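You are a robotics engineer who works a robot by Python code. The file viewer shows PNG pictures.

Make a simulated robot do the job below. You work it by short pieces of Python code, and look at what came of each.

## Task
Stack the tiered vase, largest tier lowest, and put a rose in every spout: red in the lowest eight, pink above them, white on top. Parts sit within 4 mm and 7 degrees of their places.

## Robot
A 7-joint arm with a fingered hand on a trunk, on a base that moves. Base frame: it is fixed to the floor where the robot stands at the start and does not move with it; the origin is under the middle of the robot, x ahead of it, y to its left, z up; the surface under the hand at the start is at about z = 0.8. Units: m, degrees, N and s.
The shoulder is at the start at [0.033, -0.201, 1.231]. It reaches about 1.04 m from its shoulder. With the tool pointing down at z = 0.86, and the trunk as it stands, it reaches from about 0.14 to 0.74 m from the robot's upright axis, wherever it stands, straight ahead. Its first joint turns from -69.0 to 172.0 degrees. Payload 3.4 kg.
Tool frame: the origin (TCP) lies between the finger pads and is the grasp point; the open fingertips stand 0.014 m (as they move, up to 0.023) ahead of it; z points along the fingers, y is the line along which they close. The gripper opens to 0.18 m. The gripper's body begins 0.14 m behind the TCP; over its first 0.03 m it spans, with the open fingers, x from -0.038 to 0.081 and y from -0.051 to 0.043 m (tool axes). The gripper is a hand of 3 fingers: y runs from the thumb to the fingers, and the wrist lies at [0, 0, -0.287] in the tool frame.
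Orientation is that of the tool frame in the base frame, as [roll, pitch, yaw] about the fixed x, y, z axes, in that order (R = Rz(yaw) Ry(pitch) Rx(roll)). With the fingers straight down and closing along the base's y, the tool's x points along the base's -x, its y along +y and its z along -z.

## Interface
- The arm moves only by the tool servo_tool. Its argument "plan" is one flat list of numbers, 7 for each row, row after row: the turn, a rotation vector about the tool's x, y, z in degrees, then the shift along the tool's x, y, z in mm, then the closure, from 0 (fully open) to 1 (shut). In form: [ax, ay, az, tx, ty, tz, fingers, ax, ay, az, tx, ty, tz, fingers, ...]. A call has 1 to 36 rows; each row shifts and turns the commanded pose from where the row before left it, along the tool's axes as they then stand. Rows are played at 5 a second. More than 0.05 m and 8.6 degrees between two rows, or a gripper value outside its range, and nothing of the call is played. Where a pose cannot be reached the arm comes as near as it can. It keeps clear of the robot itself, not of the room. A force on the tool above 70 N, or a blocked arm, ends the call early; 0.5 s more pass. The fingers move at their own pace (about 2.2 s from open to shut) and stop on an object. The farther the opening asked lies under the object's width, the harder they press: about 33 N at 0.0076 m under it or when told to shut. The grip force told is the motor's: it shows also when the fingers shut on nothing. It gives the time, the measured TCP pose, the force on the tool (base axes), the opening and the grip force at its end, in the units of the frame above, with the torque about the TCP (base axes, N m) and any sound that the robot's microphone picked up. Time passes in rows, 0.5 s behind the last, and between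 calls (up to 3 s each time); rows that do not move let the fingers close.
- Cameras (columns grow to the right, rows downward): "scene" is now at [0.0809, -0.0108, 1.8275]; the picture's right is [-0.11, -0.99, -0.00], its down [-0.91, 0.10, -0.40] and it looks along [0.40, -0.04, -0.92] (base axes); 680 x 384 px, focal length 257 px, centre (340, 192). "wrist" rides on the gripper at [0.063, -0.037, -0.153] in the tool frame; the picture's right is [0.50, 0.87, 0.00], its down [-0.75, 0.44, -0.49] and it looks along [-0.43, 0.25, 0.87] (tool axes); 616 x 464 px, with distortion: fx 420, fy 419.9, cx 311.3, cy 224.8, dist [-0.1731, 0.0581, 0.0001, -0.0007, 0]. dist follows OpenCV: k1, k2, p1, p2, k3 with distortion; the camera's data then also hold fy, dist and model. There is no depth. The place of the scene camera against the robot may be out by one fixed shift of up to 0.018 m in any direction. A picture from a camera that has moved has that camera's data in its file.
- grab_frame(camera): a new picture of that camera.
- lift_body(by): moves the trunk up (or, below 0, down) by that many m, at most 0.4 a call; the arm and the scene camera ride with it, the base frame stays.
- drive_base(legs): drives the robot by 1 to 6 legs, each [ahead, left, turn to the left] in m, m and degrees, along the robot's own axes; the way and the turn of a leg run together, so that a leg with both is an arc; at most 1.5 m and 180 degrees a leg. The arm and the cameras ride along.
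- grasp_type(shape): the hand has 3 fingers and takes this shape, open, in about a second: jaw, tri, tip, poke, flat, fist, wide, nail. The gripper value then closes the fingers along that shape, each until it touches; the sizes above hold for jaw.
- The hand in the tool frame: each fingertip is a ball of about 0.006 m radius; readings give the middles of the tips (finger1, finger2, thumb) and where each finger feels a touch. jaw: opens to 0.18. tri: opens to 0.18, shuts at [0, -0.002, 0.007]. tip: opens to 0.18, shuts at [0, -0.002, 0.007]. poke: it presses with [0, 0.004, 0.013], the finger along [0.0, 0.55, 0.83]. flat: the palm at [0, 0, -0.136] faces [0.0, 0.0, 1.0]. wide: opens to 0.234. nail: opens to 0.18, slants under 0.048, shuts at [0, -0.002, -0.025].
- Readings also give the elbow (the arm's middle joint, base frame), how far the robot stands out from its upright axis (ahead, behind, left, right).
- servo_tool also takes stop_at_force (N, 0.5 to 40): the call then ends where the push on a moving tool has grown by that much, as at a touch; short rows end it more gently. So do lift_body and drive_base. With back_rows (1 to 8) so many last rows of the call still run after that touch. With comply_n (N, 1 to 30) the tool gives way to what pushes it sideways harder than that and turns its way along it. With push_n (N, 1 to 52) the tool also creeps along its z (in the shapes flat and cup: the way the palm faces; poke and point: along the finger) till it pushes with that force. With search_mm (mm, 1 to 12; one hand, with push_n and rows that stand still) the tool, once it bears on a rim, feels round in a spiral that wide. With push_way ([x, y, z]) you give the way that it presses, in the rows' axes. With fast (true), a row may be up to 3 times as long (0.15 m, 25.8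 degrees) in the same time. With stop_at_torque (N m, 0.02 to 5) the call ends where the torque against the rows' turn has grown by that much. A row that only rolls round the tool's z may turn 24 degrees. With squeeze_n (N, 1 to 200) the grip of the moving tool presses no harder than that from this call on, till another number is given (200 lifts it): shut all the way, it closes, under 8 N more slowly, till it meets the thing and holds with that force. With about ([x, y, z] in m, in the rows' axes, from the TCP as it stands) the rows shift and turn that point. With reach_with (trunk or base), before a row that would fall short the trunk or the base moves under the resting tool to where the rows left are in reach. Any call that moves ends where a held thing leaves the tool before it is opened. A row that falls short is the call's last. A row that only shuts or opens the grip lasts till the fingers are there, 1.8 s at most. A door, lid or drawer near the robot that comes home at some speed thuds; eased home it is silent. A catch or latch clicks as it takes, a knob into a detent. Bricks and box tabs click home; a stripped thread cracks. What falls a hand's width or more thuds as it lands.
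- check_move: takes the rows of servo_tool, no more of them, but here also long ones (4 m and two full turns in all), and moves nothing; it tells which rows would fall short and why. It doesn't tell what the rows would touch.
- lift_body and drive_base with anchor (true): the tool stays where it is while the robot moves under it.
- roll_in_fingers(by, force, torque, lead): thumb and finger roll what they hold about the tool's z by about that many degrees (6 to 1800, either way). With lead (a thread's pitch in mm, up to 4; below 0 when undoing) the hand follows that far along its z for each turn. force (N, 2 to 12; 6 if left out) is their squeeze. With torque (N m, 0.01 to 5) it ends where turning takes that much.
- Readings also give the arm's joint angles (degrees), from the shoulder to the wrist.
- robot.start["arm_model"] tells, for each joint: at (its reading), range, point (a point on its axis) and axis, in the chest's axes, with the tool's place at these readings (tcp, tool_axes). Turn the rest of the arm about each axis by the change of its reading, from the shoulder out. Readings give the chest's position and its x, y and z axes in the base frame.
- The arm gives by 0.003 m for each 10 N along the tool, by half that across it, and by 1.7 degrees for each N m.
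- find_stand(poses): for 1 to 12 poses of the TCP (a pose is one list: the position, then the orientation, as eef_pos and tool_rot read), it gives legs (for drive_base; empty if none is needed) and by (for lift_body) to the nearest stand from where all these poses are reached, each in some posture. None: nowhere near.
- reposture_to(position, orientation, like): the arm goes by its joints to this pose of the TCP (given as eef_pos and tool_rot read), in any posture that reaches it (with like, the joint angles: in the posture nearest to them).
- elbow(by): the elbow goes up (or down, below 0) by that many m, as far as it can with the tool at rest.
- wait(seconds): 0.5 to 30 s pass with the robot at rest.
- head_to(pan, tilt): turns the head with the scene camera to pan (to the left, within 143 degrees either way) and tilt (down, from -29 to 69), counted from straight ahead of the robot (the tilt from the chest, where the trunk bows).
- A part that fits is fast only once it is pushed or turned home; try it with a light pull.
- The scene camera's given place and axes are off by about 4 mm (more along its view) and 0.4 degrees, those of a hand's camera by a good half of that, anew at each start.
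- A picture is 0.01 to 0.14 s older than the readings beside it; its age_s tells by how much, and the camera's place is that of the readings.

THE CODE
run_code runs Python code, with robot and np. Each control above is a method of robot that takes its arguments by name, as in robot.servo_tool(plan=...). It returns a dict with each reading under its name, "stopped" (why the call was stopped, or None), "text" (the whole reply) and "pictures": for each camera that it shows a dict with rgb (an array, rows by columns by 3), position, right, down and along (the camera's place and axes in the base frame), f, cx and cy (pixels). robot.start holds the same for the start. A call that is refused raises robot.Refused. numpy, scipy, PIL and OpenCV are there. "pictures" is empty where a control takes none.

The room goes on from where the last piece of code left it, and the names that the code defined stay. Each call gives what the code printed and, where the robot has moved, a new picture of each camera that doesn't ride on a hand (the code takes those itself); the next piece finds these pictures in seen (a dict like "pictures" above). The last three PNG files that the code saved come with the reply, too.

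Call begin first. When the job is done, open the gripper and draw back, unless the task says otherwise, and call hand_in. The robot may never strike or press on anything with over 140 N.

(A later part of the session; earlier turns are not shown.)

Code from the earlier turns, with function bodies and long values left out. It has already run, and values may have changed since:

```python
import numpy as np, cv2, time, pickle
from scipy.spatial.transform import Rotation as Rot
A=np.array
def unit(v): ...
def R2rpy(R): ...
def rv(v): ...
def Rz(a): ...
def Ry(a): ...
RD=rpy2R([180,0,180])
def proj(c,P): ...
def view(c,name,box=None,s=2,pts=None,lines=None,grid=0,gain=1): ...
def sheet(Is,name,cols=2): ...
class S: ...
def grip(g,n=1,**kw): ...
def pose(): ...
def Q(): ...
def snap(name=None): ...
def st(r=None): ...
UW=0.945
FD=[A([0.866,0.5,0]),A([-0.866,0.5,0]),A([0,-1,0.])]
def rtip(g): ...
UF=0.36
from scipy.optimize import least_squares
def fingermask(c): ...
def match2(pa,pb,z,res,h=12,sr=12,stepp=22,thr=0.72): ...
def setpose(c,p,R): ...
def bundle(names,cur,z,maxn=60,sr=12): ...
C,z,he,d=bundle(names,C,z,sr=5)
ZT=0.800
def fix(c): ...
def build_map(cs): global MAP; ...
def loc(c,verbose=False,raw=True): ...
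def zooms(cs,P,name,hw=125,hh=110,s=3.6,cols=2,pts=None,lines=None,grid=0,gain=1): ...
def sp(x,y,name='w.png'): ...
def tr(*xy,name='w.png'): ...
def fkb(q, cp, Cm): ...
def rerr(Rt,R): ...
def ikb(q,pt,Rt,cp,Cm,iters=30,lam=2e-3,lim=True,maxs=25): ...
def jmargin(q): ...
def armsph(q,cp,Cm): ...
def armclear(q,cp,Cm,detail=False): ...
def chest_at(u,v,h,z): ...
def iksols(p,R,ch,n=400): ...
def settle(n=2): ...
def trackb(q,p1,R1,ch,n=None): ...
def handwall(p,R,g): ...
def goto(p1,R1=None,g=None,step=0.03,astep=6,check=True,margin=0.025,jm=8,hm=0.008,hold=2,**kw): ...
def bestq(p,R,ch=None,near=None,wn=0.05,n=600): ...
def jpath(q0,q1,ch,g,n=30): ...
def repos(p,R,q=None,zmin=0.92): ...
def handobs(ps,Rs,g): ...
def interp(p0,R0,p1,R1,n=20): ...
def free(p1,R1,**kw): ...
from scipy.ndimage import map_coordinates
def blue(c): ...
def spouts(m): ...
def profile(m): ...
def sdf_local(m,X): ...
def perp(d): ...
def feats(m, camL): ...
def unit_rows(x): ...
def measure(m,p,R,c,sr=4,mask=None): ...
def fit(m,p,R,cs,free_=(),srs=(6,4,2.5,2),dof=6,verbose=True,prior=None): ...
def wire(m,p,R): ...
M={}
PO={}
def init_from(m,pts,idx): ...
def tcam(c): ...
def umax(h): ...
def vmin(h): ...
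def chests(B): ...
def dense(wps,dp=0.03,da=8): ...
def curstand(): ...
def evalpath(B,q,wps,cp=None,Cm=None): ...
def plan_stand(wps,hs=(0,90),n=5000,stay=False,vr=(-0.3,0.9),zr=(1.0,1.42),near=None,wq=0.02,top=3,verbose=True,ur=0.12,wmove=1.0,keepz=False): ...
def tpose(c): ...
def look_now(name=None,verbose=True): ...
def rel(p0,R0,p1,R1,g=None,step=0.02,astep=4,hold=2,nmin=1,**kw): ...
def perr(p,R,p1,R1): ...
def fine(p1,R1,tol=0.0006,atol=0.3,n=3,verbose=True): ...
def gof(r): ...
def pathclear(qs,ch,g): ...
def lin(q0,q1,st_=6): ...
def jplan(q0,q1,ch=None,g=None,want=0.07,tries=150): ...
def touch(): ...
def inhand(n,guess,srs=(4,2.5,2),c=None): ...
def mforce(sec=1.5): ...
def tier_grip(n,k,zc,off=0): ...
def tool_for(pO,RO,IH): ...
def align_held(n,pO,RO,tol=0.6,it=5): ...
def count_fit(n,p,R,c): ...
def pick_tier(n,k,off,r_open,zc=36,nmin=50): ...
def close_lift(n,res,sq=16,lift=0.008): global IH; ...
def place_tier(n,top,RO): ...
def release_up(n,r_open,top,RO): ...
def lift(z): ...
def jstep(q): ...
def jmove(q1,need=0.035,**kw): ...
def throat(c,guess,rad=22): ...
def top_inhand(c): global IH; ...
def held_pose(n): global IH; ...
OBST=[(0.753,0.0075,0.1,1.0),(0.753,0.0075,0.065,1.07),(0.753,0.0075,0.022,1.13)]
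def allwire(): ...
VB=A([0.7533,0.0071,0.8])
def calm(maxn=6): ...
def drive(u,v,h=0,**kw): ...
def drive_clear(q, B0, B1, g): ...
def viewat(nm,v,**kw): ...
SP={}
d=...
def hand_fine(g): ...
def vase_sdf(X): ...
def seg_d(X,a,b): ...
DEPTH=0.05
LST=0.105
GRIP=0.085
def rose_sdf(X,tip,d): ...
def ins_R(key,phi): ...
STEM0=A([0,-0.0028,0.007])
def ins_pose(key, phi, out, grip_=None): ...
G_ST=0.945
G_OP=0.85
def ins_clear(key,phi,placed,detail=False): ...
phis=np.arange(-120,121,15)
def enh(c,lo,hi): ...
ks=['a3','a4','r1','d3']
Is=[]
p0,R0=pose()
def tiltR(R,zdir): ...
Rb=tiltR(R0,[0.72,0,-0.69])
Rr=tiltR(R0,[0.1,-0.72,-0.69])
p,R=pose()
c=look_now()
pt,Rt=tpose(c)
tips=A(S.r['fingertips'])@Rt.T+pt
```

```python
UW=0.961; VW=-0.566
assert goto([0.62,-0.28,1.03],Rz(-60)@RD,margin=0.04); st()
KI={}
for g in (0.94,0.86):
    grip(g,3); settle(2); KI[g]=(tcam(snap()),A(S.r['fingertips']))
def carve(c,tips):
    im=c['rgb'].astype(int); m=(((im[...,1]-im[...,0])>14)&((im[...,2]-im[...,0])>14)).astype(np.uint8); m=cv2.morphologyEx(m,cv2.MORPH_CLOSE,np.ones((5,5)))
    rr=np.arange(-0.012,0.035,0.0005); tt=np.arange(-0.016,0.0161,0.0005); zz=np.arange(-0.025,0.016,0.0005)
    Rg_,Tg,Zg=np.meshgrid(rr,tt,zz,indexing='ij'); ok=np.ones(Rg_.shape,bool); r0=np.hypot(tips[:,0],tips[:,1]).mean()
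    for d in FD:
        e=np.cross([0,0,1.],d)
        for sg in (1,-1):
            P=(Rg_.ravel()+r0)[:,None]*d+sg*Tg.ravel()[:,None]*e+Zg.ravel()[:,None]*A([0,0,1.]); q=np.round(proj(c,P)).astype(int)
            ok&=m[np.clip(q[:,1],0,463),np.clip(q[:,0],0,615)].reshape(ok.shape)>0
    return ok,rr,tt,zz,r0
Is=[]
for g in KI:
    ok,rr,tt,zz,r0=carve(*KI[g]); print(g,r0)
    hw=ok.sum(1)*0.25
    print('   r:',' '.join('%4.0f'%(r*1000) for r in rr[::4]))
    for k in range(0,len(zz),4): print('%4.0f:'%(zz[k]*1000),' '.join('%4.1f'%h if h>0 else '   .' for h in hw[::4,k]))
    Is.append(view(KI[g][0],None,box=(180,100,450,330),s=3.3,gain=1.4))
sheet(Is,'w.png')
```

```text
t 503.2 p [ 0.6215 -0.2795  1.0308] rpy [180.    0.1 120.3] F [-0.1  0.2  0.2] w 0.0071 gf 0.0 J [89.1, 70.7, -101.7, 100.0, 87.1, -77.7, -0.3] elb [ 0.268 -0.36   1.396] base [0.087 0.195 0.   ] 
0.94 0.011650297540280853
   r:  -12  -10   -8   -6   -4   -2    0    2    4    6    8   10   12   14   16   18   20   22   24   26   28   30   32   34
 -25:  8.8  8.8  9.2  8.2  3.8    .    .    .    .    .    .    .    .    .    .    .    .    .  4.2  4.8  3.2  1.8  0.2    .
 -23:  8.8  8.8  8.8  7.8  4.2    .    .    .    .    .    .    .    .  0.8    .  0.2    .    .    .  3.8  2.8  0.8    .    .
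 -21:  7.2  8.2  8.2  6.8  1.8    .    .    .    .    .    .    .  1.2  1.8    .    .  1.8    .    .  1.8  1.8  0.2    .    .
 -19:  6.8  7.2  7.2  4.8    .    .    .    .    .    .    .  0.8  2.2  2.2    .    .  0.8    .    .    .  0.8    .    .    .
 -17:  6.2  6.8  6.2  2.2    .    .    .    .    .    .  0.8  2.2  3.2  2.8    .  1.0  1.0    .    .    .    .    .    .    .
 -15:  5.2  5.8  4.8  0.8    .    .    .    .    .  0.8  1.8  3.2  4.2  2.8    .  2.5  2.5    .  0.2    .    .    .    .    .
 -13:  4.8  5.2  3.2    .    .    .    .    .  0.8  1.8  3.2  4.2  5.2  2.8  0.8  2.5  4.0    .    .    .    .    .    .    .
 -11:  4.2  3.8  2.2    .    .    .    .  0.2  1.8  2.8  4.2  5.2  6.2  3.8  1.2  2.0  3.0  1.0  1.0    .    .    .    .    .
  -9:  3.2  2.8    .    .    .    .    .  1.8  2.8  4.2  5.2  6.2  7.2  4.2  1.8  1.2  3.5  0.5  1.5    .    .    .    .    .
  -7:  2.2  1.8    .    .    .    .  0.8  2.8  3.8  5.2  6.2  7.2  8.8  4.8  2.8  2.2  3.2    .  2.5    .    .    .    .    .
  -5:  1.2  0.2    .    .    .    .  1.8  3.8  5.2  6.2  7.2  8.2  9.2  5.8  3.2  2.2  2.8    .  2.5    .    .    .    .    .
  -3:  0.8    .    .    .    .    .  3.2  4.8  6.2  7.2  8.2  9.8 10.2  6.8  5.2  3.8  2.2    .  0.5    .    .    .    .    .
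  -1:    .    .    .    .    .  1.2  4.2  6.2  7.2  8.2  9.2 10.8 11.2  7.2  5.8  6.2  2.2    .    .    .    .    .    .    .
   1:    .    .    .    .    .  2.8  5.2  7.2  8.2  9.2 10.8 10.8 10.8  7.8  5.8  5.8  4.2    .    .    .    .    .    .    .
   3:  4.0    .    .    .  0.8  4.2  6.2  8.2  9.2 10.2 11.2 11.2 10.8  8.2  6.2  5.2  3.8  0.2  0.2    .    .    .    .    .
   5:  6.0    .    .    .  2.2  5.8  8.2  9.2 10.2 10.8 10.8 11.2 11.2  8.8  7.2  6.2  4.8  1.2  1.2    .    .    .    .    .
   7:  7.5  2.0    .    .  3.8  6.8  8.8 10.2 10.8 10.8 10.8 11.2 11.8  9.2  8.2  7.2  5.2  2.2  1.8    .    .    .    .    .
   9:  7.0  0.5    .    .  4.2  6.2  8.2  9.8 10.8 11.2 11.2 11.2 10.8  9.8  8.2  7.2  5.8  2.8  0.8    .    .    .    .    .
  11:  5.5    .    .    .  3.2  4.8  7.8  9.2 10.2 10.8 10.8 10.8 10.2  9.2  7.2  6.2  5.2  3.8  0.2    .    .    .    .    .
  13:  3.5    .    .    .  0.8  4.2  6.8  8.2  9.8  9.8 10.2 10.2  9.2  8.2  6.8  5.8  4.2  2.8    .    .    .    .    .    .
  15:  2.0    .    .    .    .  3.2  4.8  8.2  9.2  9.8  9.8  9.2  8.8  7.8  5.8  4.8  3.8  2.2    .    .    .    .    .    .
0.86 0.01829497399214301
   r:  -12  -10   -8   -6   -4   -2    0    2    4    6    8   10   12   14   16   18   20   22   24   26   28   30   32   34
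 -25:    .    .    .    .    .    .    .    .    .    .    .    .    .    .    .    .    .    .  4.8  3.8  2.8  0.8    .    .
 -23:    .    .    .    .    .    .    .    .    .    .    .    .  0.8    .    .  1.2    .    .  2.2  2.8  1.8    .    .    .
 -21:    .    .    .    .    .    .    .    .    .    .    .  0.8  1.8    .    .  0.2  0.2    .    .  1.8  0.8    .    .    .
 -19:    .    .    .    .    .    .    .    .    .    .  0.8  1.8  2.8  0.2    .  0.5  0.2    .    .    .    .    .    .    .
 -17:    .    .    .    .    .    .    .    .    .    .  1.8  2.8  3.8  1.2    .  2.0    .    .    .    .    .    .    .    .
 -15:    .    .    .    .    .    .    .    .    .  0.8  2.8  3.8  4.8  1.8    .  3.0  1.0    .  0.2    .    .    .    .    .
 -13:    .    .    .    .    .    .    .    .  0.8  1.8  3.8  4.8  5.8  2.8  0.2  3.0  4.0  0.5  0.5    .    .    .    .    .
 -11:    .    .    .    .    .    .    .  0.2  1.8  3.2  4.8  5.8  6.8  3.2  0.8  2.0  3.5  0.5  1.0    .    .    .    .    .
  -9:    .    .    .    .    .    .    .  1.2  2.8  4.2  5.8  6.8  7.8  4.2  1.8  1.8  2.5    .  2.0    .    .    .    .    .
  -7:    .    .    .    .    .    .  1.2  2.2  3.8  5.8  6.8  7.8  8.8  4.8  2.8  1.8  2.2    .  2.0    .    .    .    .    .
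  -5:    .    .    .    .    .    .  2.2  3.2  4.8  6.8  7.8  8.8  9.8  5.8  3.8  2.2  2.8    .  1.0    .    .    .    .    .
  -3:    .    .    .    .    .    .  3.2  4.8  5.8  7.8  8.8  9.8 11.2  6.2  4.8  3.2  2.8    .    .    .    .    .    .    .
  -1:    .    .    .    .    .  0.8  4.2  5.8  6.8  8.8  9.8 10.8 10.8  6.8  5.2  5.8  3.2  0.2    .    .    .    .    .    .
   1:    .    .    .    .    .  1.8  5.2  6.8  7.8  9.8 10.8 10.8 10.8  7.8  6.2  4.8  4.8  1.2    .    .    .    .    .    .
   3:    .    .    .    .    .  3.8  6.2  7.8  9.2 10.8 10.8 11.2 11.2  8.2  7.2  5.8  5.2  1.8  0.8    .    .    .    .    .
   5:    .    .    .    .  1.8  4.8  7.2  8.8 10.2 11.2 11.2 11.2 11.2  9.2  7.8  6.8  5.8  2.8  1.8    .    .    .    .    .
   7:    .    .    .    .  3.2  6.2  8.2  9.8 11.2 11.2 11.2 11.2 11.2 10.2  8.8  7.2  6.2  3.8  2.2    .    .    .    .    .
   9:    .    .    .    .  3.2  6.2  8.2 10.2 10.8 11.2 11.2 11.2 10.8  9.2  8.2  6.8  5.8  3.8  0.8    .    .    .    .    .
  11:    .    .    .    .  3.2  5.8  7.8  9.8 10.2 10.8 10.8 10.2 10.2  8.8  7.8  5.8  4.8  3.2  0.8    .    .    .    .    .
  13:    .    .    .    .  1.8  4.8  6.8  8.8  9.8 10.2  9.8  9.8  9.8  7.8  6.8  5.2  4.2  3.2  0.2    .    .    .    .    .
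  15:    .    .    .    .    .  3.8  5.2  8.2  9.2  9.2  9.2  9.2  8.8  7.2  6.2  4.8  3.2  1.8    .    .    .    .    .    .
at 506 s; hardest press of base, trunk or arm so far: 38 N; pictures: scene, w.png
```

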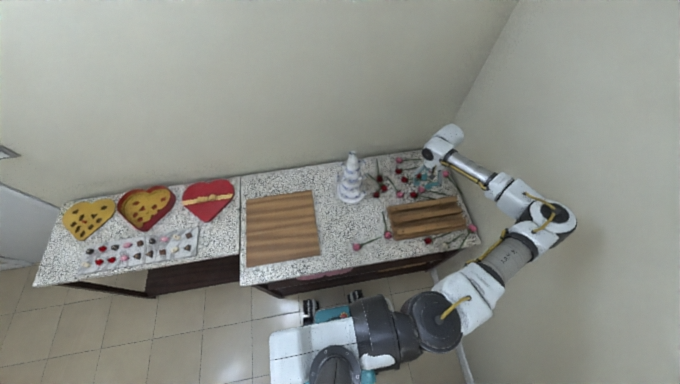

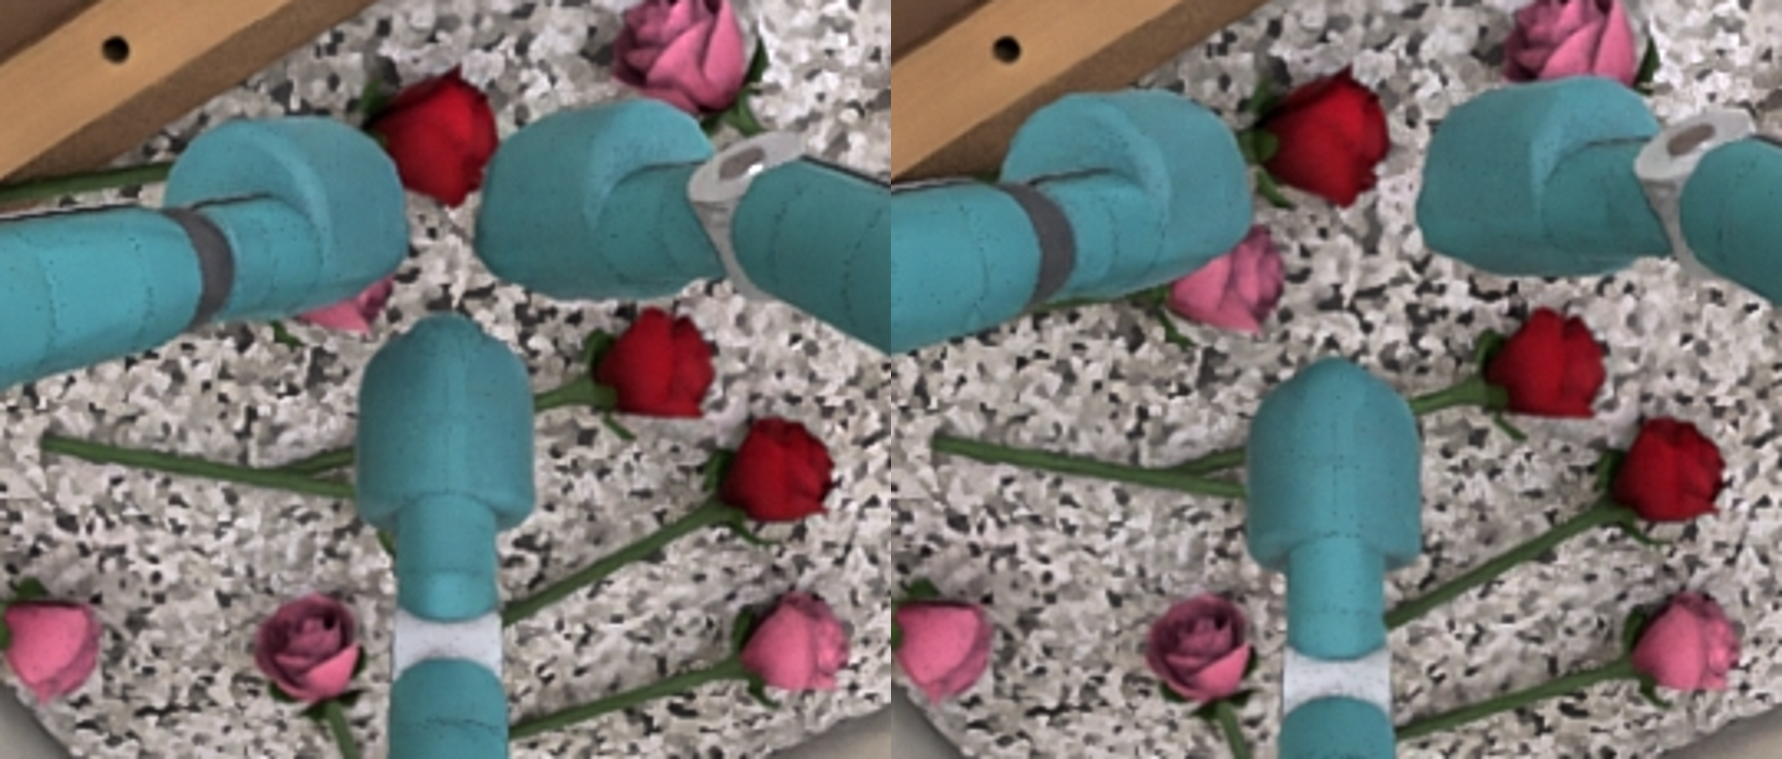

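```python
def hand_fine(g):
    r=rtip(g); out=[]
    rk=0.055+(r-0.005)*0.42; zk=-0.055-(r-0.005)*0.14
    for d in FD:
        tip=d*r+A([0,0,0.007]); j2=d*(r*0.85+0.021)+A([0,0,-0.016]); k=d*rk+A([0,0,zk]); b=d*0.034+A([0,0,-0.135])
        out+=[(tip,0.0065),(tip*0.5+j2*0.5,0.008),(j2,0.0075)]
        for t in np.linspace(0.17,1,6): out.append((j2+(k-j2)*t,0.0075+0.001*t))
        for t in np.linspace(0.12,1,8): out.append((k+(b-k)*t,0.0085))
    for z in (-0.175,-0.21): out.append((A([0,0,z]),0.05))
    out+=[(A([0.066,-0.039,-0.16]),0.022),(A([0.04,-0.023,-0.17]),0.02),(A([0,0,-0.25]),0.05),(A([0,0,-0.287]),0.065)]
    return A([o[0] for o in out]),A([o[1] for o in out])
# vase distance grid
gx=np.arange(-0.13,0.1301,0.002); gz=np.arange(0,0.36,0.002)
GX=np.stack(np.meshgrid(gx,gx,gz,indexing='ij'),-1); t=time.time()
VG=np.stack([vase_sdf(GX[i]+VB) for i in range(len(gx))]).astype(np.float32); print(time.time()-t)
def vase_d(X):
    L=X-VB; Lc=np.clip(L,[-0.13,-0.13,0],[0.13,0.13,0.358]); idx=(Lc-[-0.13,-0.13,0])/0.002
    return map_coordinates(VG,idx.reshape(-1,3).T,order=1,mode='nearest').reshape(X.shape[:-1])+np.linalg.norm(L-Lc,axis=-1)*0.7
def rose_sdf(X,tip,d):
    return np.minimum(seg_d(X,tip,tip+d*LST)-0.003,seg_d(X,tip+d*(LST+0.016),tip+d*(LST+0.020))-0.0175)
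def gframe(tau,roll=0):
    # rose axis (tip->head) in the tool frame and a full frame
    return Rz(roll)@Ry(tau)
def ins_pose(key,phi,out,G):
    mo,d=SP[key]; R=ins_R(key,phi)@G['F'].T; return mo+d*(out+G['s'])-R@G['P'],R
def ins_clear(key,phi,G,placed,detail=False,depth=None):
    X=[];rr=[]; depth=depth or DEPTH
    hc,hr=hand_fine(G['g'])
    for o in np.linspace(-depth,0.006,5):
        p,R=ins_pose(key,phi,o,G); X.append(hc@R.T+p); rr.append(hr)
    p,R=ins_pose(key,phi,-depth,G); hc,hr=hand_fine(G['g']-0.05)
    for b in (0,0.015,0.03): X.append(hc@R.T+p-b*R[:,2]); rr.append(hr)
    X=np.vstack(X); rr=np.concatenate(rr)
    d={'vase':(vase_d(X)-rr).min(),'wall':(UW-X[:,0]-rr).min(),'table':(X[:,2]-rr-ZT-0.01).min()}
    for k in placed:
        if k!=key: d[k]=(rose_sdf(X,SP[k][0]-SP[k][1]*DEPTH,SP[k][1])-rr).min()
    return d if detail else min(d.values())
phis=np.arange(-130,131,5)
GS={'stem':dict(F=gframe(0),s=0.087,P=STEM0,g=0.945),'stem8':dict(F=gframe(8),s=0.087,P=STEM0,g=0.945),'stemrev':dict(F=gframe(5,180),s=0.087,P=STEM0,g=0.945)}
for tau in (6,25):
    for roll in (0,30,90): GS['h%d_%d'%(tau,roll)]=dict(F=gframe(tau,roll),s=0.122,P=A([0,0,0.007]),g=0.83)
for key in [(1,45),(1,315),(1,135),(2,0),(2,90),(2,270),(2,180),(3,45),(3,315),(3,135),(4,0),(4,90),(4,180)]:
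    for nm,pl in (('none',[]),('all',list(SP))):
        out=[]
        for gn,G in GS.items():
            cl=A([ins_clear(key,f,G,pl) for f in phis]); out.append('%s %3d@%4d'%(gn,round(cl.max()*1000),phis[cl.argmax()]))
        print('%-8s %-4s'%(key,nm),'|'.join(out))
```

```text
7.306445360183716
(1, 45)  none stem  11@  85|stem8  13@  95|stemrev  11@  95|h6_0  33@ 100|h6_30  21@ 105|h6_90  29@  90|h25_0  44@ 105|h25_30  38@ 105|h25_90  41@ 105
(1, 45)  all  stem  11@  85|stem8  13@  95|stemrev   8@  95|h6_0  33@ 100|h6_30  18@ 105|h6_90  14@ 100|h25_0  42@ 105|h25_30  26@ 110|h25_90  34@ 110
(1, 315) none stem   5@ -55|stem8  13@-100|stemrev  12@ -85|h6_0  38@ -90|h6_30  21@-105|h6_90  29@ -90|h25_0  46@ -95|h25_30  46@-120|h25_90  41@ -80
(1, 315) all  stem   2@ -95|stem8  11@-100|stemrev  12@ -85|h6_0   9@-105|h6_30  18@-105|h6_90  20@-105|h25_0  28@-125|h25_30  41@-120|h25_90  34@-110
(1, 135) none stem  11@  85|stem8  13@-100|stemrev  11@  95|h6_0  38@ -95|h6_30  21@-105|h6_90  29@  90|h25_0  46@ 115|h25_30  46@ 120|h25_90  41@ -80
(1, 135) all  stem  11@  85|stem8  13@  95|stemrev   8@  95|h6_0  33@ 100|h6_30  18@ 105|h6_90  20@-105|h25_0  46@ 115|h25_30  46@-125|h25_90  41@-125
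(2, 0)   none stem   3@  80|stem8   7@ -55|stemrev  12@ -85|h6_0   5@ -60|h6_30  12@ -60|h6_90   9@ -55|h25_0   9@ -20|h25_30   4@ -50|h25_90   8@  20
(2, 0)   all  stem   1@  80|stem8   1@ -50|stemrev   9@ -85|h6_0   2@ -55|h6_30   1@  50|h6_90  -8@  60|h25_0   1@  35|h25_30   4@ -50|h25_90 -11@  55
(2, 90)  none stem  11@  95|stem8  13@ 100|stemrev  12@ 110|h6_0  38@ 115|h6_30  34@ 120|h6_90  29@ 105|h25_0  46@ 120|h25_30  46@ 130|h25_90  41@  85
(2, 90)  all  stem  11@  95|stem8  13@  90|stemrev  12@ 110|h6_0  21@  95|h6_30  27@ 115|h6_90  13@ 125|h25_0  30@ 100|h25_30  41@ 125|h25_90  31@ 130
(2, 270) none stem  11@-105|stem8  13@-120|stemrev  12@ -90|h6_0  38@-105|h6_30  34@-120|h6_90  29@-110|h25_0  46@-115|h25_30  46@-130|h25_90  41@ -85
(2, 270) all  stem  11@-110|stem8  13@-120|stemrev  12@ -90|h6_0  26@-120|h6_30  27@-115|h6_90  13@-125|h25_0  35@-130|h25_30  41@-125|h25_90  31@-130
(2, 180) none stem  11@-105|stem8  13@-120|stemrev  12@ -90|h6_0  38@-105|h6_30  34@ 120|h6_90  29@-110|h25_0  46@ 120|h25_30  46@ 130|h25_90  41@  85
(2, 180) all  stem  11@-110|stem8  13@-120|stemrev  12@ -90|h6_0  26@-120|h6_30  27@ 115|h6_90  13@-125|h25_0  35@-130|h25_30  41@ 125|h25_90  31@-130
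(3, 45)  none stem  11@  90|stem8  13@ 125|stemrev  12@ 120|h6_0  38@ 120|h6_30  33@ 125|h6_90  29@ 125|h25_0  42@ 115|h25_30  34@ 115|h25_90  41@ 115
(3, 45)  all  stem  11@  90|stem8  13@  95|stemrev  12@ 120|h6_0  22@  95|h6_30  25@ 115|h6_90  14@ 130|h25_0  29@ 100|h25_30  27@ 115|h25_90  26@ 130
(3, 315) none stem  11@-110|stem8  13@-125|stemrev  12@-125|h6_0  38@-125|h6_30  36@-130|h6_90  29@-125|h25_0  46@ -70|h25_30  39@-125|h25_90  41@-115
(3, 315) all  stem  11@-115|stem8  13@-125|stemrev  12@ -90|h6_0  30@-125|h6_30  25@-115|h6_90  14@-130|h25_0  31@-130|h25_30  39@-125|h25_90  26@-130
(3, 135) none stem  11@-110|stem8  13@-125|stemrev  12@-125|h6_0  38@ 120|h6_30  36@ 130|h6_90  29@ 125|h25_0  46@ 130|h25_30  41@ 130|h25_90  41@-115
(3, 135) all  stem  11@  90|stem8  13@-125|stemrev  12@ 120|h6_0  30@-125|h6_30  25@ 115|h6_90  14@ 130|h25_0  31@-130|h25_30  39@ 125|h25_90  26@ 130
(4, 0)   none stem  11@ -75|stem8  13@ -20|stemrev  12@ -75|h6_0  38@ -20|h6_30  44@   0|h6_90  29@  50|h25_0  35@  -5|h25_30  32@   0|h25_90  33@  30
(4, 0)   all  stem   5@  85|stem8   6@  45|stemrev  12@ -90|h6_0  19@  50|h6_30  16@ -80|h6_90  18@ -35|h25_0  27@ -20|h25_30  21@ -55|h25_90  33@  30
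(4, 90)  none stem  11@ 130|stem8  13@  85|stemrev  12@  10|h6_0  38@  90|h6_30  53@ 105|h6_90  29@  50|h25_0  46@  95|h25_30  55@ 115|h25_90  41@ 100
(4, 90)  all  stem  11@  95|stem8  13@  95|stemrev  12@ 115|h6_0  25@  90|h6_30  37@ 105|h6_90  18@  35|h25_0  40@  90|h25_30  53@ 105|h25_90  36@  35
(4, 180) none stem  11@ -75|stem8  13@  85|stemrev  12@ -75|h6_0  38@ -80|h6_30  53@ 105|h6_90  29@ -90|h25_0  46@ -95|h25_30  55@-125|h25_90  41@ 100
(4, 180) all  stem  11@  95|stem8  13@-120|stemrev  12@ -90|h6_0  34@-125|h6_30  37@-105|h6_90  18@ -35|h25_0  46@-130|h25_30  53@-105|h25_90  36@  35
at 506 s; hardest press of base, trunk or arm so far: 38 N; pictures: none, as the robot has not moved
```

```python
BOXES=[(0.44,0.635,-0.515,-0.148,0.845),(0.43,0.80,0.17,0.56,0.81)]
def ground_d(X):
    d=np.hypot(np.maximum(UF-X[...,0],0),np.maximum(X[...,2]-ZT,0))+np.minimum(X[...,2]-ZT,0)*(X[...,0]>UF)
    for (u0,u1,v0,v1,z) in BOXES:
        d=np.minimum(d,np.sqrt(np.maximum(np.maximum(u0-X[...,0],X[...,0]-u1),0)**2+np.maximum(np.maximum(v0-X[...,1],X[...,1]-v1),0)**2+np.maximum(X[...,2]-z,0)**2))
    return d
LY={}   # lying roses: name -> (tip, direction)
for nm,h,t_ in [('R1',(0.697,-0.110),(0.798,-0.196)),('R2',(0.726,-0.163),(0.838,-0.096)),('R3',(0.788,-0.152),(0.912,-0.172)),('R4',(0.817,-0.265),(0.829,-0.391)),('R5',(0.763,-0.282),(0.737,-0.405)),('R6',(0.773,-0.364),(0.693,-0.463)),('R7',(0.665,-0.305),(0.616,-0.426)),('R8',(0.418,-0.297),(0.444,-0.423)),
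   ('P1',(0.447,0.035),(0.479,-0.088)),('P2',(0.478,-0.113),(0.605,-0.129)),('P3',(0.678,-0.234),(0.799,-0.202)),('P4',(0.686,-0.353),(0.644,-0.469)),('P5',(0.888,-0.287),(0.873,-0.413)),('P6',(0.804,-0.435),(0.921,-0.466)),('P7',(0.755,-0.512),(0.637,-0.552)),('P8',(0.443,-0.53),(0.357,-0.423)),('W',(0.382,-0.368),(0.428,-0.48))]:
    tip=A([*t_,0.8025]); LY[nm]=(tip,unit(A([*h,0.8165])-tip))
def armclear(q,cp,Cm,detail=False):
    Cs,r=armsph(q,cp,Cm)
    d={'back':(UW-Cs[...,0]-r).min(1),'right':(Cs[...,1]-r-VW).min(1),'table':(ground_d(Cs)-r).min(1)}
    if LY:
        Hd=A([t+dd*0.122 for t,dd in LY.values()]); low=Cs[...,2].min()<0.97
        d['lying']=(np.linalg.norm(Cs[:,[2,3,9,10],None]-Hd,axis=-1)-0.018-r[[2,3,9,10],None]).min((1,2))+0.01
    for k,(u,v,rr,zt) in enumerate(OBST):
        d['o%d'%k]=(np.hypot(np.maximum(np.hypot(Cs[...,0]-u,Cs[...,1]-v)-rr,0),np.maximum(Cs[...,2]-zt,0))-r).min(1)
    L=np.einsum('nkj,nji->nki',Cs[:,1:]-np.broadcast_to(cp,(len(q),3))[:,None],np.broadcast_to(Cm,(len(q),3,3)))
    d['self']=(np.hypot(np.hypot(L[...,0],L[...,1]),np.maximum(L[...,2]-0.7,0))-0.10-r[1:]).min(1)
    return d if detail else np.min(list(d.values()),0)
GA=dict(F=gframe(5,0),s=0.087,P=STEM0,g=0.945); GB=dict(F=gframe(5,300),s=0.087,P=Rz(300)@A([0,0.0028,0.007]),g=0.945)
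for key in SP:
    for gn,G in (('A',GA),('B',GB)):
        cl=A([ins_clear(key,f,G,list(SP)) for f in phis]); print(key,gn,[(int(f),int(round(c*1000))) for f,c in zip(phis,cl) if c>0.004])
```

```text
(1, 45) A [(80, 5), (85, 12), (90, 12), (95, 12), (100, 10)]
(1, 45) B [(95, 8), (100, 6)]
(1, 135) A [(-100, 6), (-95, 8), (80, 5), (85, 12), (90, 12), (95, 12), (100, 10)]
(1, 135) B [(-100, 10), (-95, 12), (-90, 5), (95, 8), (100, 6)]
(1, 225) A [(-100, 6), (-95, 8), (95, 12), (100, 10)]
(1, 225) B [(-100, 10), (-95, 12), (-90, 12), (-85, 12), (-80, 5), (95, 8), (100, 6)]
(1, 315) A [(-100, 6), (-95, 8)]
(1, 315) B [(-100, 10), (-95, 12), (-90, 12), (-85, 12), (-80, 5)]
(2, 0) A []
(2, 0) B []
(2, 90) A [(85, 9), (90, 12), (95, 12)]
(2, 90) B [(105, 6), (110, 12), (115, 12)]
(2, 180) A [(-115, 12), (-110, 12), (-105, 6), (85, 9), (90, 12), (95, 12)]
(2, 180) B [(-95, 12), (-90, 12), (-85, 9), (105, 6), (110, 12), (115, 12)]
(2, 270) A [(-115, 12), (-110, 12), (-105, 6)]
(2, 270) B [(-95, 12), (-90, 12), (-85, 9)]
(3, 45) A [(85, 6), (90, 12), (95, 12), (100, 8)]
(3, 45) B [(110, 11), (115, 12), (120, 12), (125, 12), (130, 10)]
(3, 135) A [(-130, 10), (-125, 12), (-120, 12), (-115, 12), (-110, 11), (85, 6), (90, 12), (95, 12), (100, 8)]
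(3, 135) B [(-100, 8), (-95, 5), (110, 11), (115, 12), (120, 12), (125, 12), (130, 10)]
(3, 225) A [(-130, 10), (-125, 12), (-120, 12), (-115, 12), (-110, 11), (95, 4), (100, 8)]
(3, 225) B [(-100, 8), (-95, 12), (-90, 12), (-85, 6), (110, 11), (115, 12), (120, 12), (125, 12), (130, 10)]
(3, 315) A [(-130, 10), (-125, 12), (-120, 12), (-115, 12), (-110, 11)]
(3, 315) B [(-100, 8), (-95, 12), (-90, 12), (-85, 6)]
(4, 0) A [(80, 4)]
(4, 0) B [(-80, 4)]
(4, 90) A [(80, 4), (85, 10), (90, 12), (95, 12), (100, 10)]
(4, 90) B [(110, 6), (115, 12), (120, 12), (125, 11), (130, 9)]
(4, 180) A [(-130, 9), (-125, 11), (-120, 12), (-115, 12), (-110, 6), (80, 4), (85, 10), (90, 12), (95, 12), (100, 10)]
(4, 180) B [(-100, 10), (-95, 12), (-90, 12), (-85, 10), (-80, 4), (110, 6), (115, 12), (120, 12), (125, 11), (130, 9)]
(4, 270) A [(-130, 9), (-125, 11), (-120, 12), (-115, 12), (-110, 6)]
(4, 270) B [(-100, 10), (-95, 12), (-90, 12), (-85, 10), (-80, 4)]
(5, 0) A [(-110, 12), (-105, 12), (-100, 12), (-95, 12), (-90, 5), (-50, 8), (-45, 12), (-40, 12), (-35, 12), (-30, 12), (-25, 12), (-20, 12), (-15, 12), (-10, 12), (-5, 12), (0, 5), (40, 8), (45, 12), (50, 12), (55, 12), (60, 12), (65, 12), (70, 12), (75, 12), (80, 12), (85, 12), (90, 5)]
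(5, 0) B [(-90, 5), (-85, 12), (-80, 12), (-75, 12), (-70, 12), (-65, 12), (-60, 12), (-55, 12), (-50, 12), (-45, 12), (-40, 8), (0, 5), (5, 12), (10, 12), (15, 12), (20, 12), (25, 12), (30, 12), (35, 12), (40, 12), (45, 12), (50, 8), (90, 5), (95, 12), (100, 12), (105, 12), (110, 12)]
at 506 s; hardest press of base, trunk or arm so far: 38 N; pictures: none, as the robot has not moved
```

```python
def mkG(roll,s=0.087,tau=5):
    sg=-1 if roll%120==0 else 1
    return dict(F=gframe(tau,roll),s=s,P=Rz(roll)@A([0,0.0028*sg,0.007]),g=0.945,roll=roll,sg=sg)
for key in [(2,0),(4,0)]:
    for roll in range(0,360,60):
        G=mkG(roll); cl=A([ins_clear(key,f,G,list(SP)) for f in phis]); print(key,roll,[(int(f),int(round(c*1000))) for f,c in zip(phis,cl) if c>0.004])
print(ins_clear((2,0),85,mkG(240),list(SP),True))
t=KI[0.94][0]; L=[]
for roll in range(0,360,60):
    G=mkG(roll); L.append(G['P']+np.linspace(-0.087,0,8)[:,None]*G['F'][:,0])
view(t,'w.png',s=1.5,lines=L,pts=A([l[0] for l in L]))
def ins_path(key,phi,G):
    p0,R=ins_pose(key,phi,0.012,G); p1,_=ins_pose(key,phi,-DEPTH,G)
    return [(p0-0.06*R[:,2],R),(p0,R),(p1,R),(p1-0.10*R[:,2],R)]
CH={(1,45):(88,0),(1,135):(88,0),(1,225):(-88,300),(1,315):(-88,300),(2,0):(85,240),(2,90):(90,0),(2,180):(90,0),(2,270):(-90,300),(3,45):(90,0),(3,135):(90,0),(3,225):(-90,300),(3,315):(-90,300),(4,0):(87,240),(4,90):(90,0),(4,180):(90,0),(4,270):(-90,300)}
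t0=time.time()
for key,(phi,roll) in CH.items():
    print(key,end=' '); plan_stand(ins_path(key,phi,mkG(roll)),hs=(0,),top=1,wmove=0.2,zr=(1.0,1.42),ur=0.3)
print(time.time()-t0)
```

```text
(2, 0) 0 []
(2, 0) 60 [(-85, 9)]
(2, 0) 120 [(85, 9)]
(2, 0) 180 [(-85, 9)]
(2, 0) 240 [(85, 9)]
(2, 0) 300 []
(4, 0) 0 [(80, 4)]
(4, 0) 60 [(-90, 12), (-85, 10), (-80, 4)]
(4, 0) 120 [(80, 4), (85, 10), (90, 12)]
(4, 0) 180 [(-90, 12), (-85, 10), (-80, 4)]
(4, 0) 240 [(80, 4), (85, 10), (90, 12)]
(4, 0) 300 [(-80, 4)]
{'vase': np.float64(0.012212294533848762), 'wall': np.float64(0.013129536057885527), 'table': np.float64(0.11418657093592201), (1, 45): np.float64(0.01514877460189231), (1, 135): np.float64(0.11189364877946079), (1, 225): np.float64(0.16155596693240876), (1, 315): np.float64(0.07680908429543062), (2, 90): np.float64(0.027282299309240095), (2, 180): np.float64(0.10831710696109499), (2, 270): np.float64(0.0992056714066527), (3, 45): np.float64(0.008621434327560712), (3, 135): np.float64(0.0650490671606268), (3, 225): np.float64(0.08950639472040803), (3, 315): np.float64(0.05033467389584784), (4, 0): np.float64(0.05517608772708745), (4, 90): np.float64(0.05978481017881027), (4, 180): np.float64(0.10201256596775392), (4, 270): np.float64(0.0946723720326825), (5, 0): np.float64(0.11783065103168157)}
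(1, 45) B [0.095 0.442 0.    1.407] q0 [ 27.  11. -36.  76. 118.  78. -42.] q1 [ 20.  12. -38.  79. 115.  80. -37.] jm 34 cl 0.050 jump 5 sc 51.5
(1, 135) B [0.087 0.195 0.    1.407] q0 [-16.  30.  -5. 112. 108. -29. -33.] q1 [-14.  27.   3. 100. 117. -41. -45.] jm 32 cl 0.019 jump 5 sc -10.6
(1, 225) B [-0.097  0.335  0.     1.407] q0 [ 23.  27. -37.  86. 128.  73. 101.] q1 [ 24.  19. -40.  77. 121.  74. 106.] jm 36 cl 0.055 jump 7 sc 53.3
(1, 315) B [0.095 0.105 0.    1.407] q0 [ 25.  33. -12.  61. 124. -53.  94.] q1 [ 17.  32.  -8.  64. 127. -54.  89.] jm 37 cl 0.015 jump 4 sc -12.4
(2, 0) (2, 90) B [0.017 0.569 0.    1.407] q0 [ 47.  68. -86. 104. 129.  52.  -2.] q1 [ 41.  69. -87. 100. 119.  55.   8.] jm 34 cl 0.110 jump 5 sc 55.4
(2, 180) B [ 0.095 -0.067  0.     1.407] q0 [ 15.  20. -10.  93. 106. -77. -28.] q1 [ 22.  20. -10.  75. 108. -83. -38.] jm 32 cl 0.061 jump 6 sc 55.2
(2, 270) B [0.095 0.279 0.    1.407] q0 [ -15.   56.  -11.   92. -113.  -22.   -3.] q1 [ -19.   51.  -13.   93. -116.  -27.   -7.] jm 44 cl 0.063 jump 7 sc 55.5
(3, 45) B [0.095 0.531 0.    1.407] q0 [ 23.  23. -26.  99. 128.  79. -59.] q1 [ 15.  25. -27. 104. 125.  80. -54.] jm 33 cl 0.079 jump 4 sc 55.4
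(3, 135) B [0.087 0.195 0.    1.407] q0 [  36.   73.  -74.  109. -120.  -27. -130.] q1 [  38.   74.  -81.  100. -129.  -36. -119.] jm 35 cl 0.103 jump 5 sc 56.0
(3, 225) B [0.054 0.43  0.    1.407] q0 [ -2.  44. -29. 108. -53. -75. -71.] q1 [  0.  37. -35. 102. -60. -77. -69.] jm 36 cl 0.094 jump 4 sc 55.5
(3, 315) B [0.087 0.195 0.    1.407] q0 [ 29.  21.  24.  50. -86.  80. -86.] q1 [ 21.  20.  27.  55. -84.  81. -89.] jm 34 cl 0.073 jump 2 sc 56.0
(4, 0) (4, 90) B [0.095 0.09  0.    1.407] q0 [ 27.  15. -72. 107. -56. -79. 129.] q1 [ 21.  22. -73. 110. -62. -78. 136.] jm 33 cl 0.061 jump 3 sc 55.5
(4, 180) B [0.095 0.046 0.    1.407] q0 [ 24.  42. -27.  80. -46.  74. 136.] q1 [ 31.  39. -30.  62. -45.  83. 128.] jm 32 cl 0.067 jump 5 sc 55.5
(4, 270) B [-0.011  0.154  0.     1.407] q0 [ 13.  48. -35. 106. -45. -32. -78.] q1 [  6.  42. -34. 107. -56. -33. -76.] jm 37 cl 0.095 jump 5 sc 55.5
19.161634922027588
at 506 s; hardest press of base, trunk or arm so far: 38 N; pictures: w.png
```

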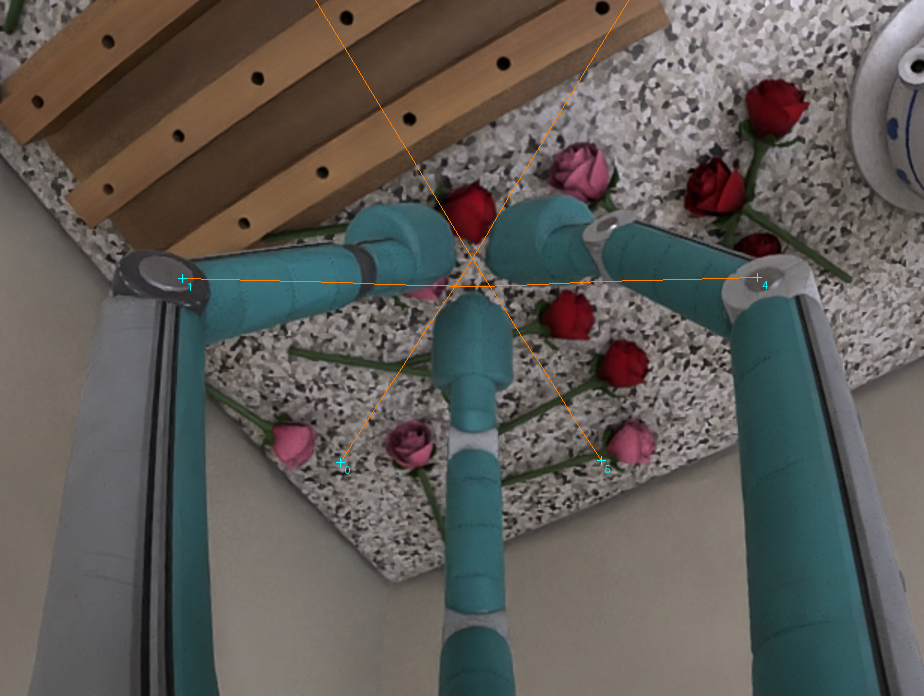

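```python
def green(c):
    if 'green' not in c:
        im=c['rgb'].astype(np.float32); c['green']=np.minimum(im[...,1]-im[...,0],im[...,1]-im[...,2])/(im[...,1]+25)
    return c['green']
def stem_obs(c,tip,d,sr=7,s0=0.004,s1=0.092):
    g=green(c); ss=np.arange(s0,s1,0.002); P=tip+ss[:,None]*d; uv=proj(c,P); t=unit_rows(proj(c,P+d*1e-4)-uv); n=np.stack([-t[:,1],t[:,0]],1)
    dist=(P-c['position'])@c['along']; out=[]
    for i in range(len(ss)):
        wpx=0.0048*420/dist[i]; o=np.arange(-sr-wpx,sr+wpx+.01,0.25); xy=uv[i]+o[:,None]*n[i]
        if xy.min()<1 or xy[:,0].max()>614 or xy[:,1].max()>462: continue
        v=map_coordinates(g,[xy[:,1],xy[:,0]],order=1); k=int(wpx*4); vs=np.convolve(v,np.ones(k)/k,'same'); vs[np.abs(o)>sr]=-1; j=vs.argmax()
        if vs[j]<0.07: continue
        th=0.5*v[max(j-2,0):j+3].mean(); a=j; b=j
        if v[j]<th: continue
        while a>0 and v[a]>th: a-=1
        while b<len(v)-1 and v[b]>th: b+=1
        w=(b-a)*0.25
        if a==0 or b==len(v)-1 or not 0.7*wpx<w<1.45*wpx: continue
        oa=o[a]+0.25*(th-v[a])/(v[a+1]-v[a]); ob=o[b]-0.25*(th-v[b])/(v[b-1]-v[b])
        out.append((ss[i],*(uv[i]+n[i]*(oa+ob)/2),*n[i],(ob-oa)*dist[i]/420))
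    return A(out).reshape(-1,6)
def tip_obs(c,tip,d,rng=0.012):
    g=green(c); ss=np.arange(-rng-0.003,rng+0.006,0.0002); P=tip+ss[:,None]*d; uv=proj(c,P)
    if uv.min()<2 or uv[:,0].max()>613 or uv[:,1].max()>461: return None
    if 'fm' not in c: c['fm']=fingermask(c)
    v=map_coordinates(g,[uv[:,1],uv[:,0]],order=1); k=10
    e=A([v[i:i+k].mean()-v[i-k:i].mean() if k<=i<len(v)-k else -1 for i in range(len(v))]); j=e.argmax()
    if e[j]<0.06 or v[:max(j-k,1)].mean()>0.06 or c['fm'][int(uv[j,1]),int(uv[j,0])]: return None
    view_=unit(P[j]-c['position']); s=ss[j]+0.0023*abs(view_@d)/np.sqrt(1-(view_@d)**2)*0.8
    return proj(c,tip+s*d)[0]
def fit_stem(cs,tip,d,srs=(10,5,3),zprior=0.001,verbose=True,slope=6.3):
    tip=A(tip,float); d=unit(d)
    for it,sr in enumerate(srs):
        obs=[stem_obs(c,tip,d,sr) for c in cs]; tps=[tip_obs(c,tip,d) if it else None for c in cs]
        if sum(len(o) for o in obs)<8: print('stem not seen'); return None
        a,b=perp(d)
        def un(x): return tip+x[:3]*1e-3,unit(d+(a*x[3]+b*x[4])*0.01)
        def f(x):
            T,D=un(x); r=[]
            for c,o,tp in zip(cs,obs,tps):
                if len(o): r.append(((proj(c,T+o[:,:1]*D)-o[:,1:3])*o[:,3:5]).sum(1)/0.4)
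                if tp is not None: r.append((proj(c,T)[0]-tp)/0.5)
            return np.r_[np.concatenate(r),x[:3]*0.02,(T[2]-0.8025)/zprior,(np.degrees(np.arcsin(D[2]))-slope)/(zprior*600)]
        sol=least_squares(f,np.zeros(5),loss='cauchy',f_scale=max(1.5,sr/1.5)); tip,d=un(sol.x)
    S.nstem=sum(len(o) for o in obs); S.ntip=sum(t is not None for t in tps)
    if verbose: print('stem n',[len(o) for o in obs],'tips',[t is not None for t in tps],'tip',(tip*1000).round(1),'az %.1f slope %.1f'%(np.degrees(np.arctan2(d[1],d[0])),np.degrees(np.arcsin(d[2]))),'res %.2f'%(np.median(np.abs(sol.fun))*0.4),'dia',np.round(np.median(np.concatenate([o[:,5] for o in obs]))*1000,1))
    return tip,d
grip(0.0,2)
assert goto([0.52,-0.12,1.03],Rz(-40)@RD,margin=0.04)
ctr=LY['P1'][0]+LY['P1'][1]*0.07
viewat('p1a',(ctr,-30,30,0.29)); viewat('p1b',(ctr,30,10,0.29)); 
res=fit_stem([C[k] for k in ('p1a','p1b','r3','c3','c1')],*LY['P1'],zprior=0.02)
tip,d=res
zooms([C[k] for k in ('p1a','p1b')],ctr,'w.png',hw=150,hh=100,s=3,cols=1,pts=tip+A([0,0.05,0.087,0.1,0.11,0.12,0.13,0.14])[:,None]*d)
print(stem_obs(C['p1a'],tip,d,3,s1=0.11)[:,[0,5]].T*1000)
```

```text
NOT MOVED: {'back': 0.395, 'right': 0.101, 'table': 0.278, 'lying': 0.278, 'o0': 0.243, 'o1': 0.227, 'o2': 0.233, 'self': 0.137} hand 0.345 e 0.0 jm 1.7 [  67.   65. -115.  142.   46.  -73.   27.]
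t 514.3 p [ 0.446  -0.0478  0.9272] rpy [-169.9  -16.9 -151.7] F [-0.7 -0.5  0.3] w 0.1797 gf 0.0 J [78.4, 49.3, -114.3, 128.2, 70.6, -87.7, -35.3] elb [ 0.375 -0.279  1.346] base [0.087 0.195 0.   ] 
loc n 417 d [0.2 1.8 1. ] [-0.05 -0.05  0.07] res px 0.04
Traceback (most recent call last):
  File "code75", line 53, in <module>
    res=fit_stem([C[k] for k in ('p1a','p1b','r3','c3','c1')],*LY['P1'],zprior=0.02)
                  ~^^^
KeyError: 'p1a'
at 514 s; hardest press of base, trunk or arm so far: 38 N; pictures: scene
```

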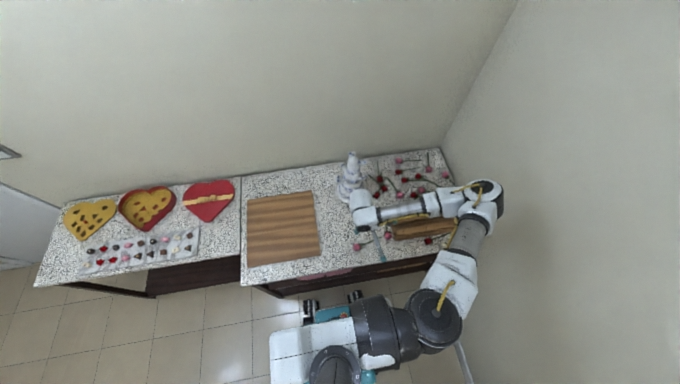

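```python
viewat('p1a',(ctr,110,35,0.29))
res=fit_stem([C[k] for k in ('p1a','p1b','r3','c3','c1') if k in C],*LY['P1'],zprior=0.02)
tip,d=res
zooms([C[k] for k in ('p1a','p1b')],ctr,'w.png',hw=150,hh=130,s=3,cols=2,pts=tip+A([0,0.05,0.087,0.1,0.11,0.12,0.13,0.14])[:,None]*d)
print((stem_obs(C['p1b'],tip,d,3,s1=0.11)[::2,[0,5]].T*1000).round(1))
```

```text
t 518.6 p [ 0.5218 -0.0723  0.9029] rpy [177.3   4.9 -70.3] F [-0.6 -0.1  0.5] w 0.1797 gf 0.0 J [82.7, 60.0, -117.5, 119.0, 74.3, -61.6, -137.0] elb [ 0.321 -0.327  1.368] base [0.087 0.195 0.   ] 
loc n 367 d [ 0.3  1.9 -0.3] [0.01 0.03 0.09] res px 0.05
stem n [44, 44, 44, 44, 44] tips [True, True, True, True, True] tip [478.7 -87.9 802.5] az 104.4 slope 6.6 res 0.07 dia 4.7
[[  4.    8.   12.   16.   20.   24.   28.   32.   36.   40.   44.   48.   52.   56.   60.   64.   68.   72.   76.   80.   84.   88.   92.   96.  100.  104. ]
 [  4.5   5.    4.8   4.9   4.8   4.9   5.    4.5   4.6   4.7   5.    4.9   5.1   5.1   4.8   4.7   4.9   4.5   4.8   4.6   4.3   4.6   4.8   4.8   4.8   5.3]]
at 519 s; hardest press of base, trunk or arm so far: 38 N; pictures: scene, w.png
```

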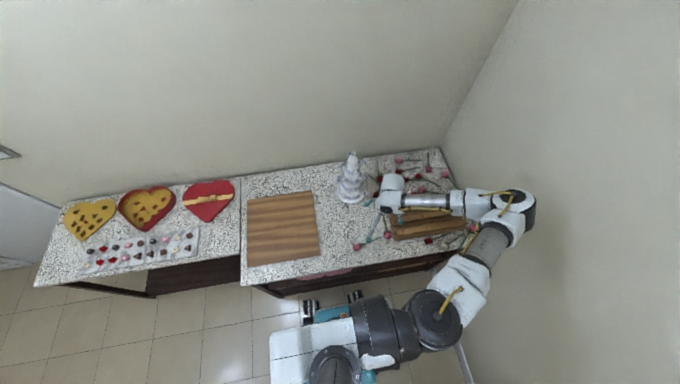

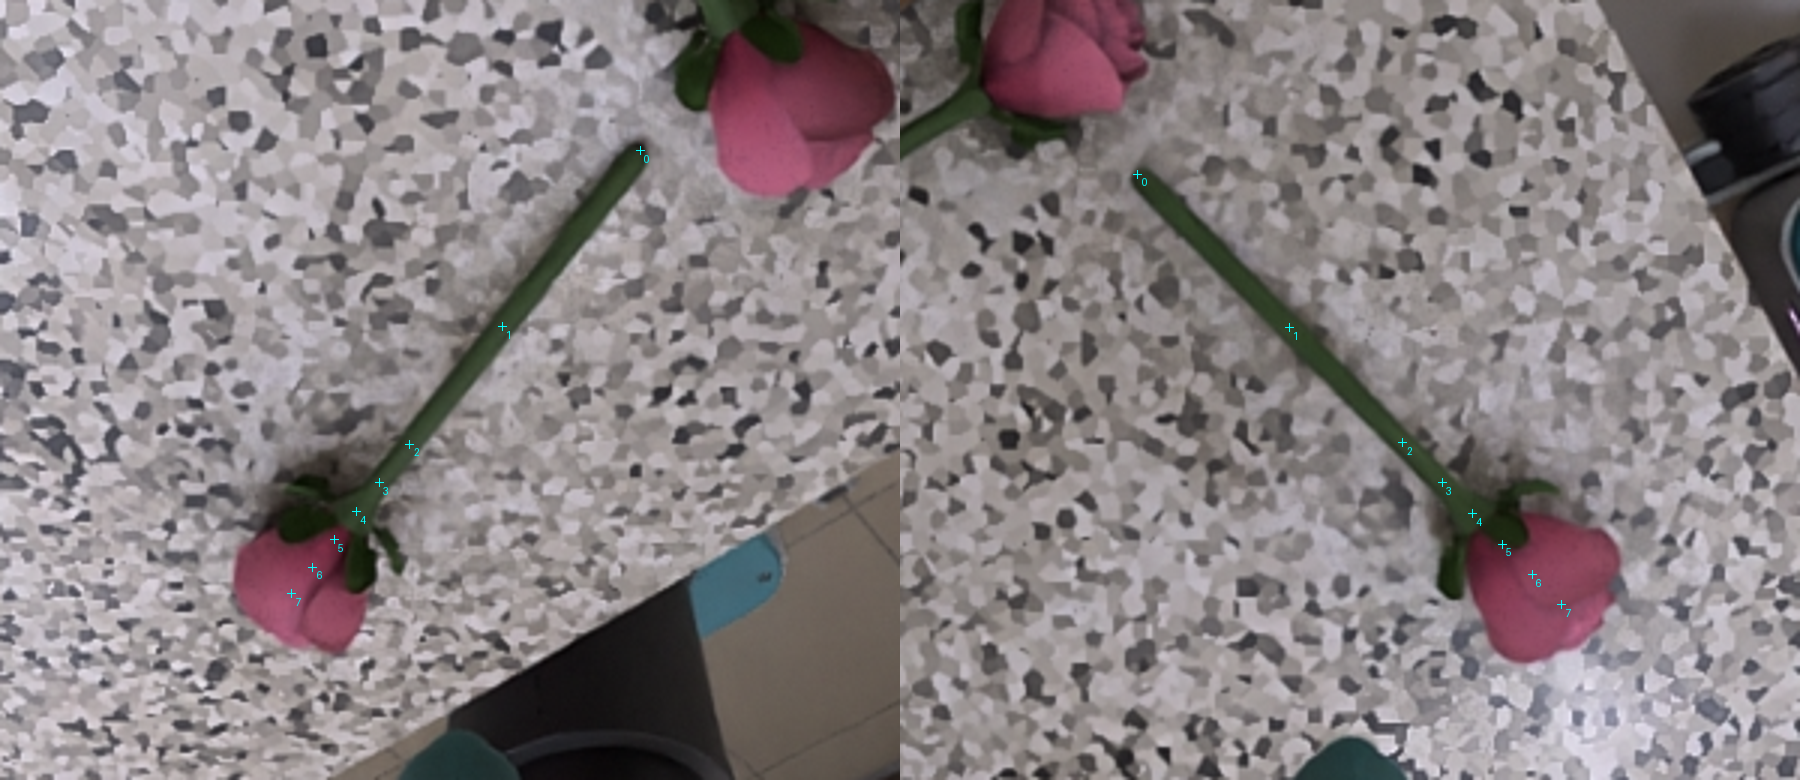

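```python
LST=0.113; LY['P1']=res
def rose_sdf(X,tip,d):
    return np.minimum(seg_d(X,tip,tip+d*LST)-0.003,seg_d(X,tip+d*0.128,tip+d*0.132)-0.018)
def mkG(roll,s=0.092,tau=5):
    sg=-1 if roll%120==0 else 1
    return dict(F=gframe(tau,roll),s=s,P=Rz(roll)@A([0,0.0028*sg,0.007]),g=0.945,roll=roll,sg=sg)
def pick_pose(tip,d,G,psi=0):
    z=unit(A([0,0,-1.])+d*d[2]); z=rv(d*psi)@z; Rr=np.stack([d,np.cross(z,d),z],1); R=Rr@G['F'].T
    return tip+G['s']*d-R@G['P'],R
def scene_d(X,skip=None,placed=None):
    d={'vase':vase_d(X),'back':UW-X[...,0],'right':X[...,1]-VW}
    dd=X[...,2]-ZT+np.maximum(UF-X[...,0],0)*3; d['table']=dd
    u0,u1,v0,v1=0.447,0.628,-0.508,-0.15
    box=lambda u0,u1,v0,v1,z:np.sqrt(np.maximum(np.maximum(u0-X[...,0],X[...,0]-u1),0)**2+np.maximum(np.maximum(v0-X[...,1],X[...,1]-v1),0)**2+np.maximum(X[...,2]-z,0)**2)
    d['rack']=np.minimum(box(u0,u1,v0,v1,0.81),box(0.457,0.615,-0.508,-0.155,0.845)); d['board']=box(0.435,0.795,0.19,0.55,0.809)
    for k,(t,dr) in LY.items():
        if k!=skip: d[k]=rose_sdf(X,t,dr)
    for k in (PLACED if placed is None else placed): d[k]=rose_sdf(X,SP[k][0]-SP[k][1]*DEPTH,SP[k][1])
    return d
PLACED={}
G_PK=gof(0.019)
def pick_clear(nm,G,psi,g=None,detail=False):
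    p,R=pick_pose(*LY[nm],G,psi); hc,hr=hand_fine(g or G_PK); X=np.vstack([hc@R.T+p-R[:,2]*b for b in (0,0.01,0.02,0.04,0.07)]); rr=np.tile(hr,5)
    d={k:float((v-rr).min()) for k,v in scene_d(X,skip=nm).items()}; d['table']+=0.006
    t,dr=LY[nm]; d['head']=float((seg_d(X,t+dr*0.128,t+dr*0.132)-0.018-rr).min())+0.003
    k=min(d,key=d.get); return (round(d[k]*1000,1),k) if not detail else d
G=mkG(0); print(pick_clear('P1',G,0),{k:round(v*1000) for k,v in pick_clear('P1',G,0,detail=True).items() if v<0.03})
p,R=pick_pose(*LY['P1'],G); print(p,R2rpy(R))
P=plan_stand([(p-R[:,2]*0.15,R),(p,R)],hs=(0,),near=Q(),keepz=True,vr=(0.15,0.6),ur=0.25)
```

```text
(-0.9, 'head') {'table': 12, 'head': -1}
[0.4587 0.0011 0.82  ] [180.      -1.5816 104.4058]
B [-0.037  0.397  0.     1.411] q0 [  88.   71. -108.  110.   82.  -69.   27.] q1 [  74.   61. -114.   97.   75.  -52.   28.] jm 33 cl 0.135 jump 4 sc 49.0
B [-0.069  0.345  0.     1.411] q0 [  84.   63. -103.  108.   81.  -71.   32.] q1 [  71.   54. -108.   94.   74.  -56.   32.] jm 36 cl 0.130 jump 4 sc 49.0
B [-0.071  0.342  0.     1.411] q0 [  83.   63. -101.  108.   81.  -72.   32.] q1 [  70.   54. -106.   94.   74.  -57.   31.] jm 36 cl 0.129 jump 4 sc 49.0
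at 519 s; hardest press of base, trunk or arm so far: 38 N; pictures: none, as the robot has not moved
```

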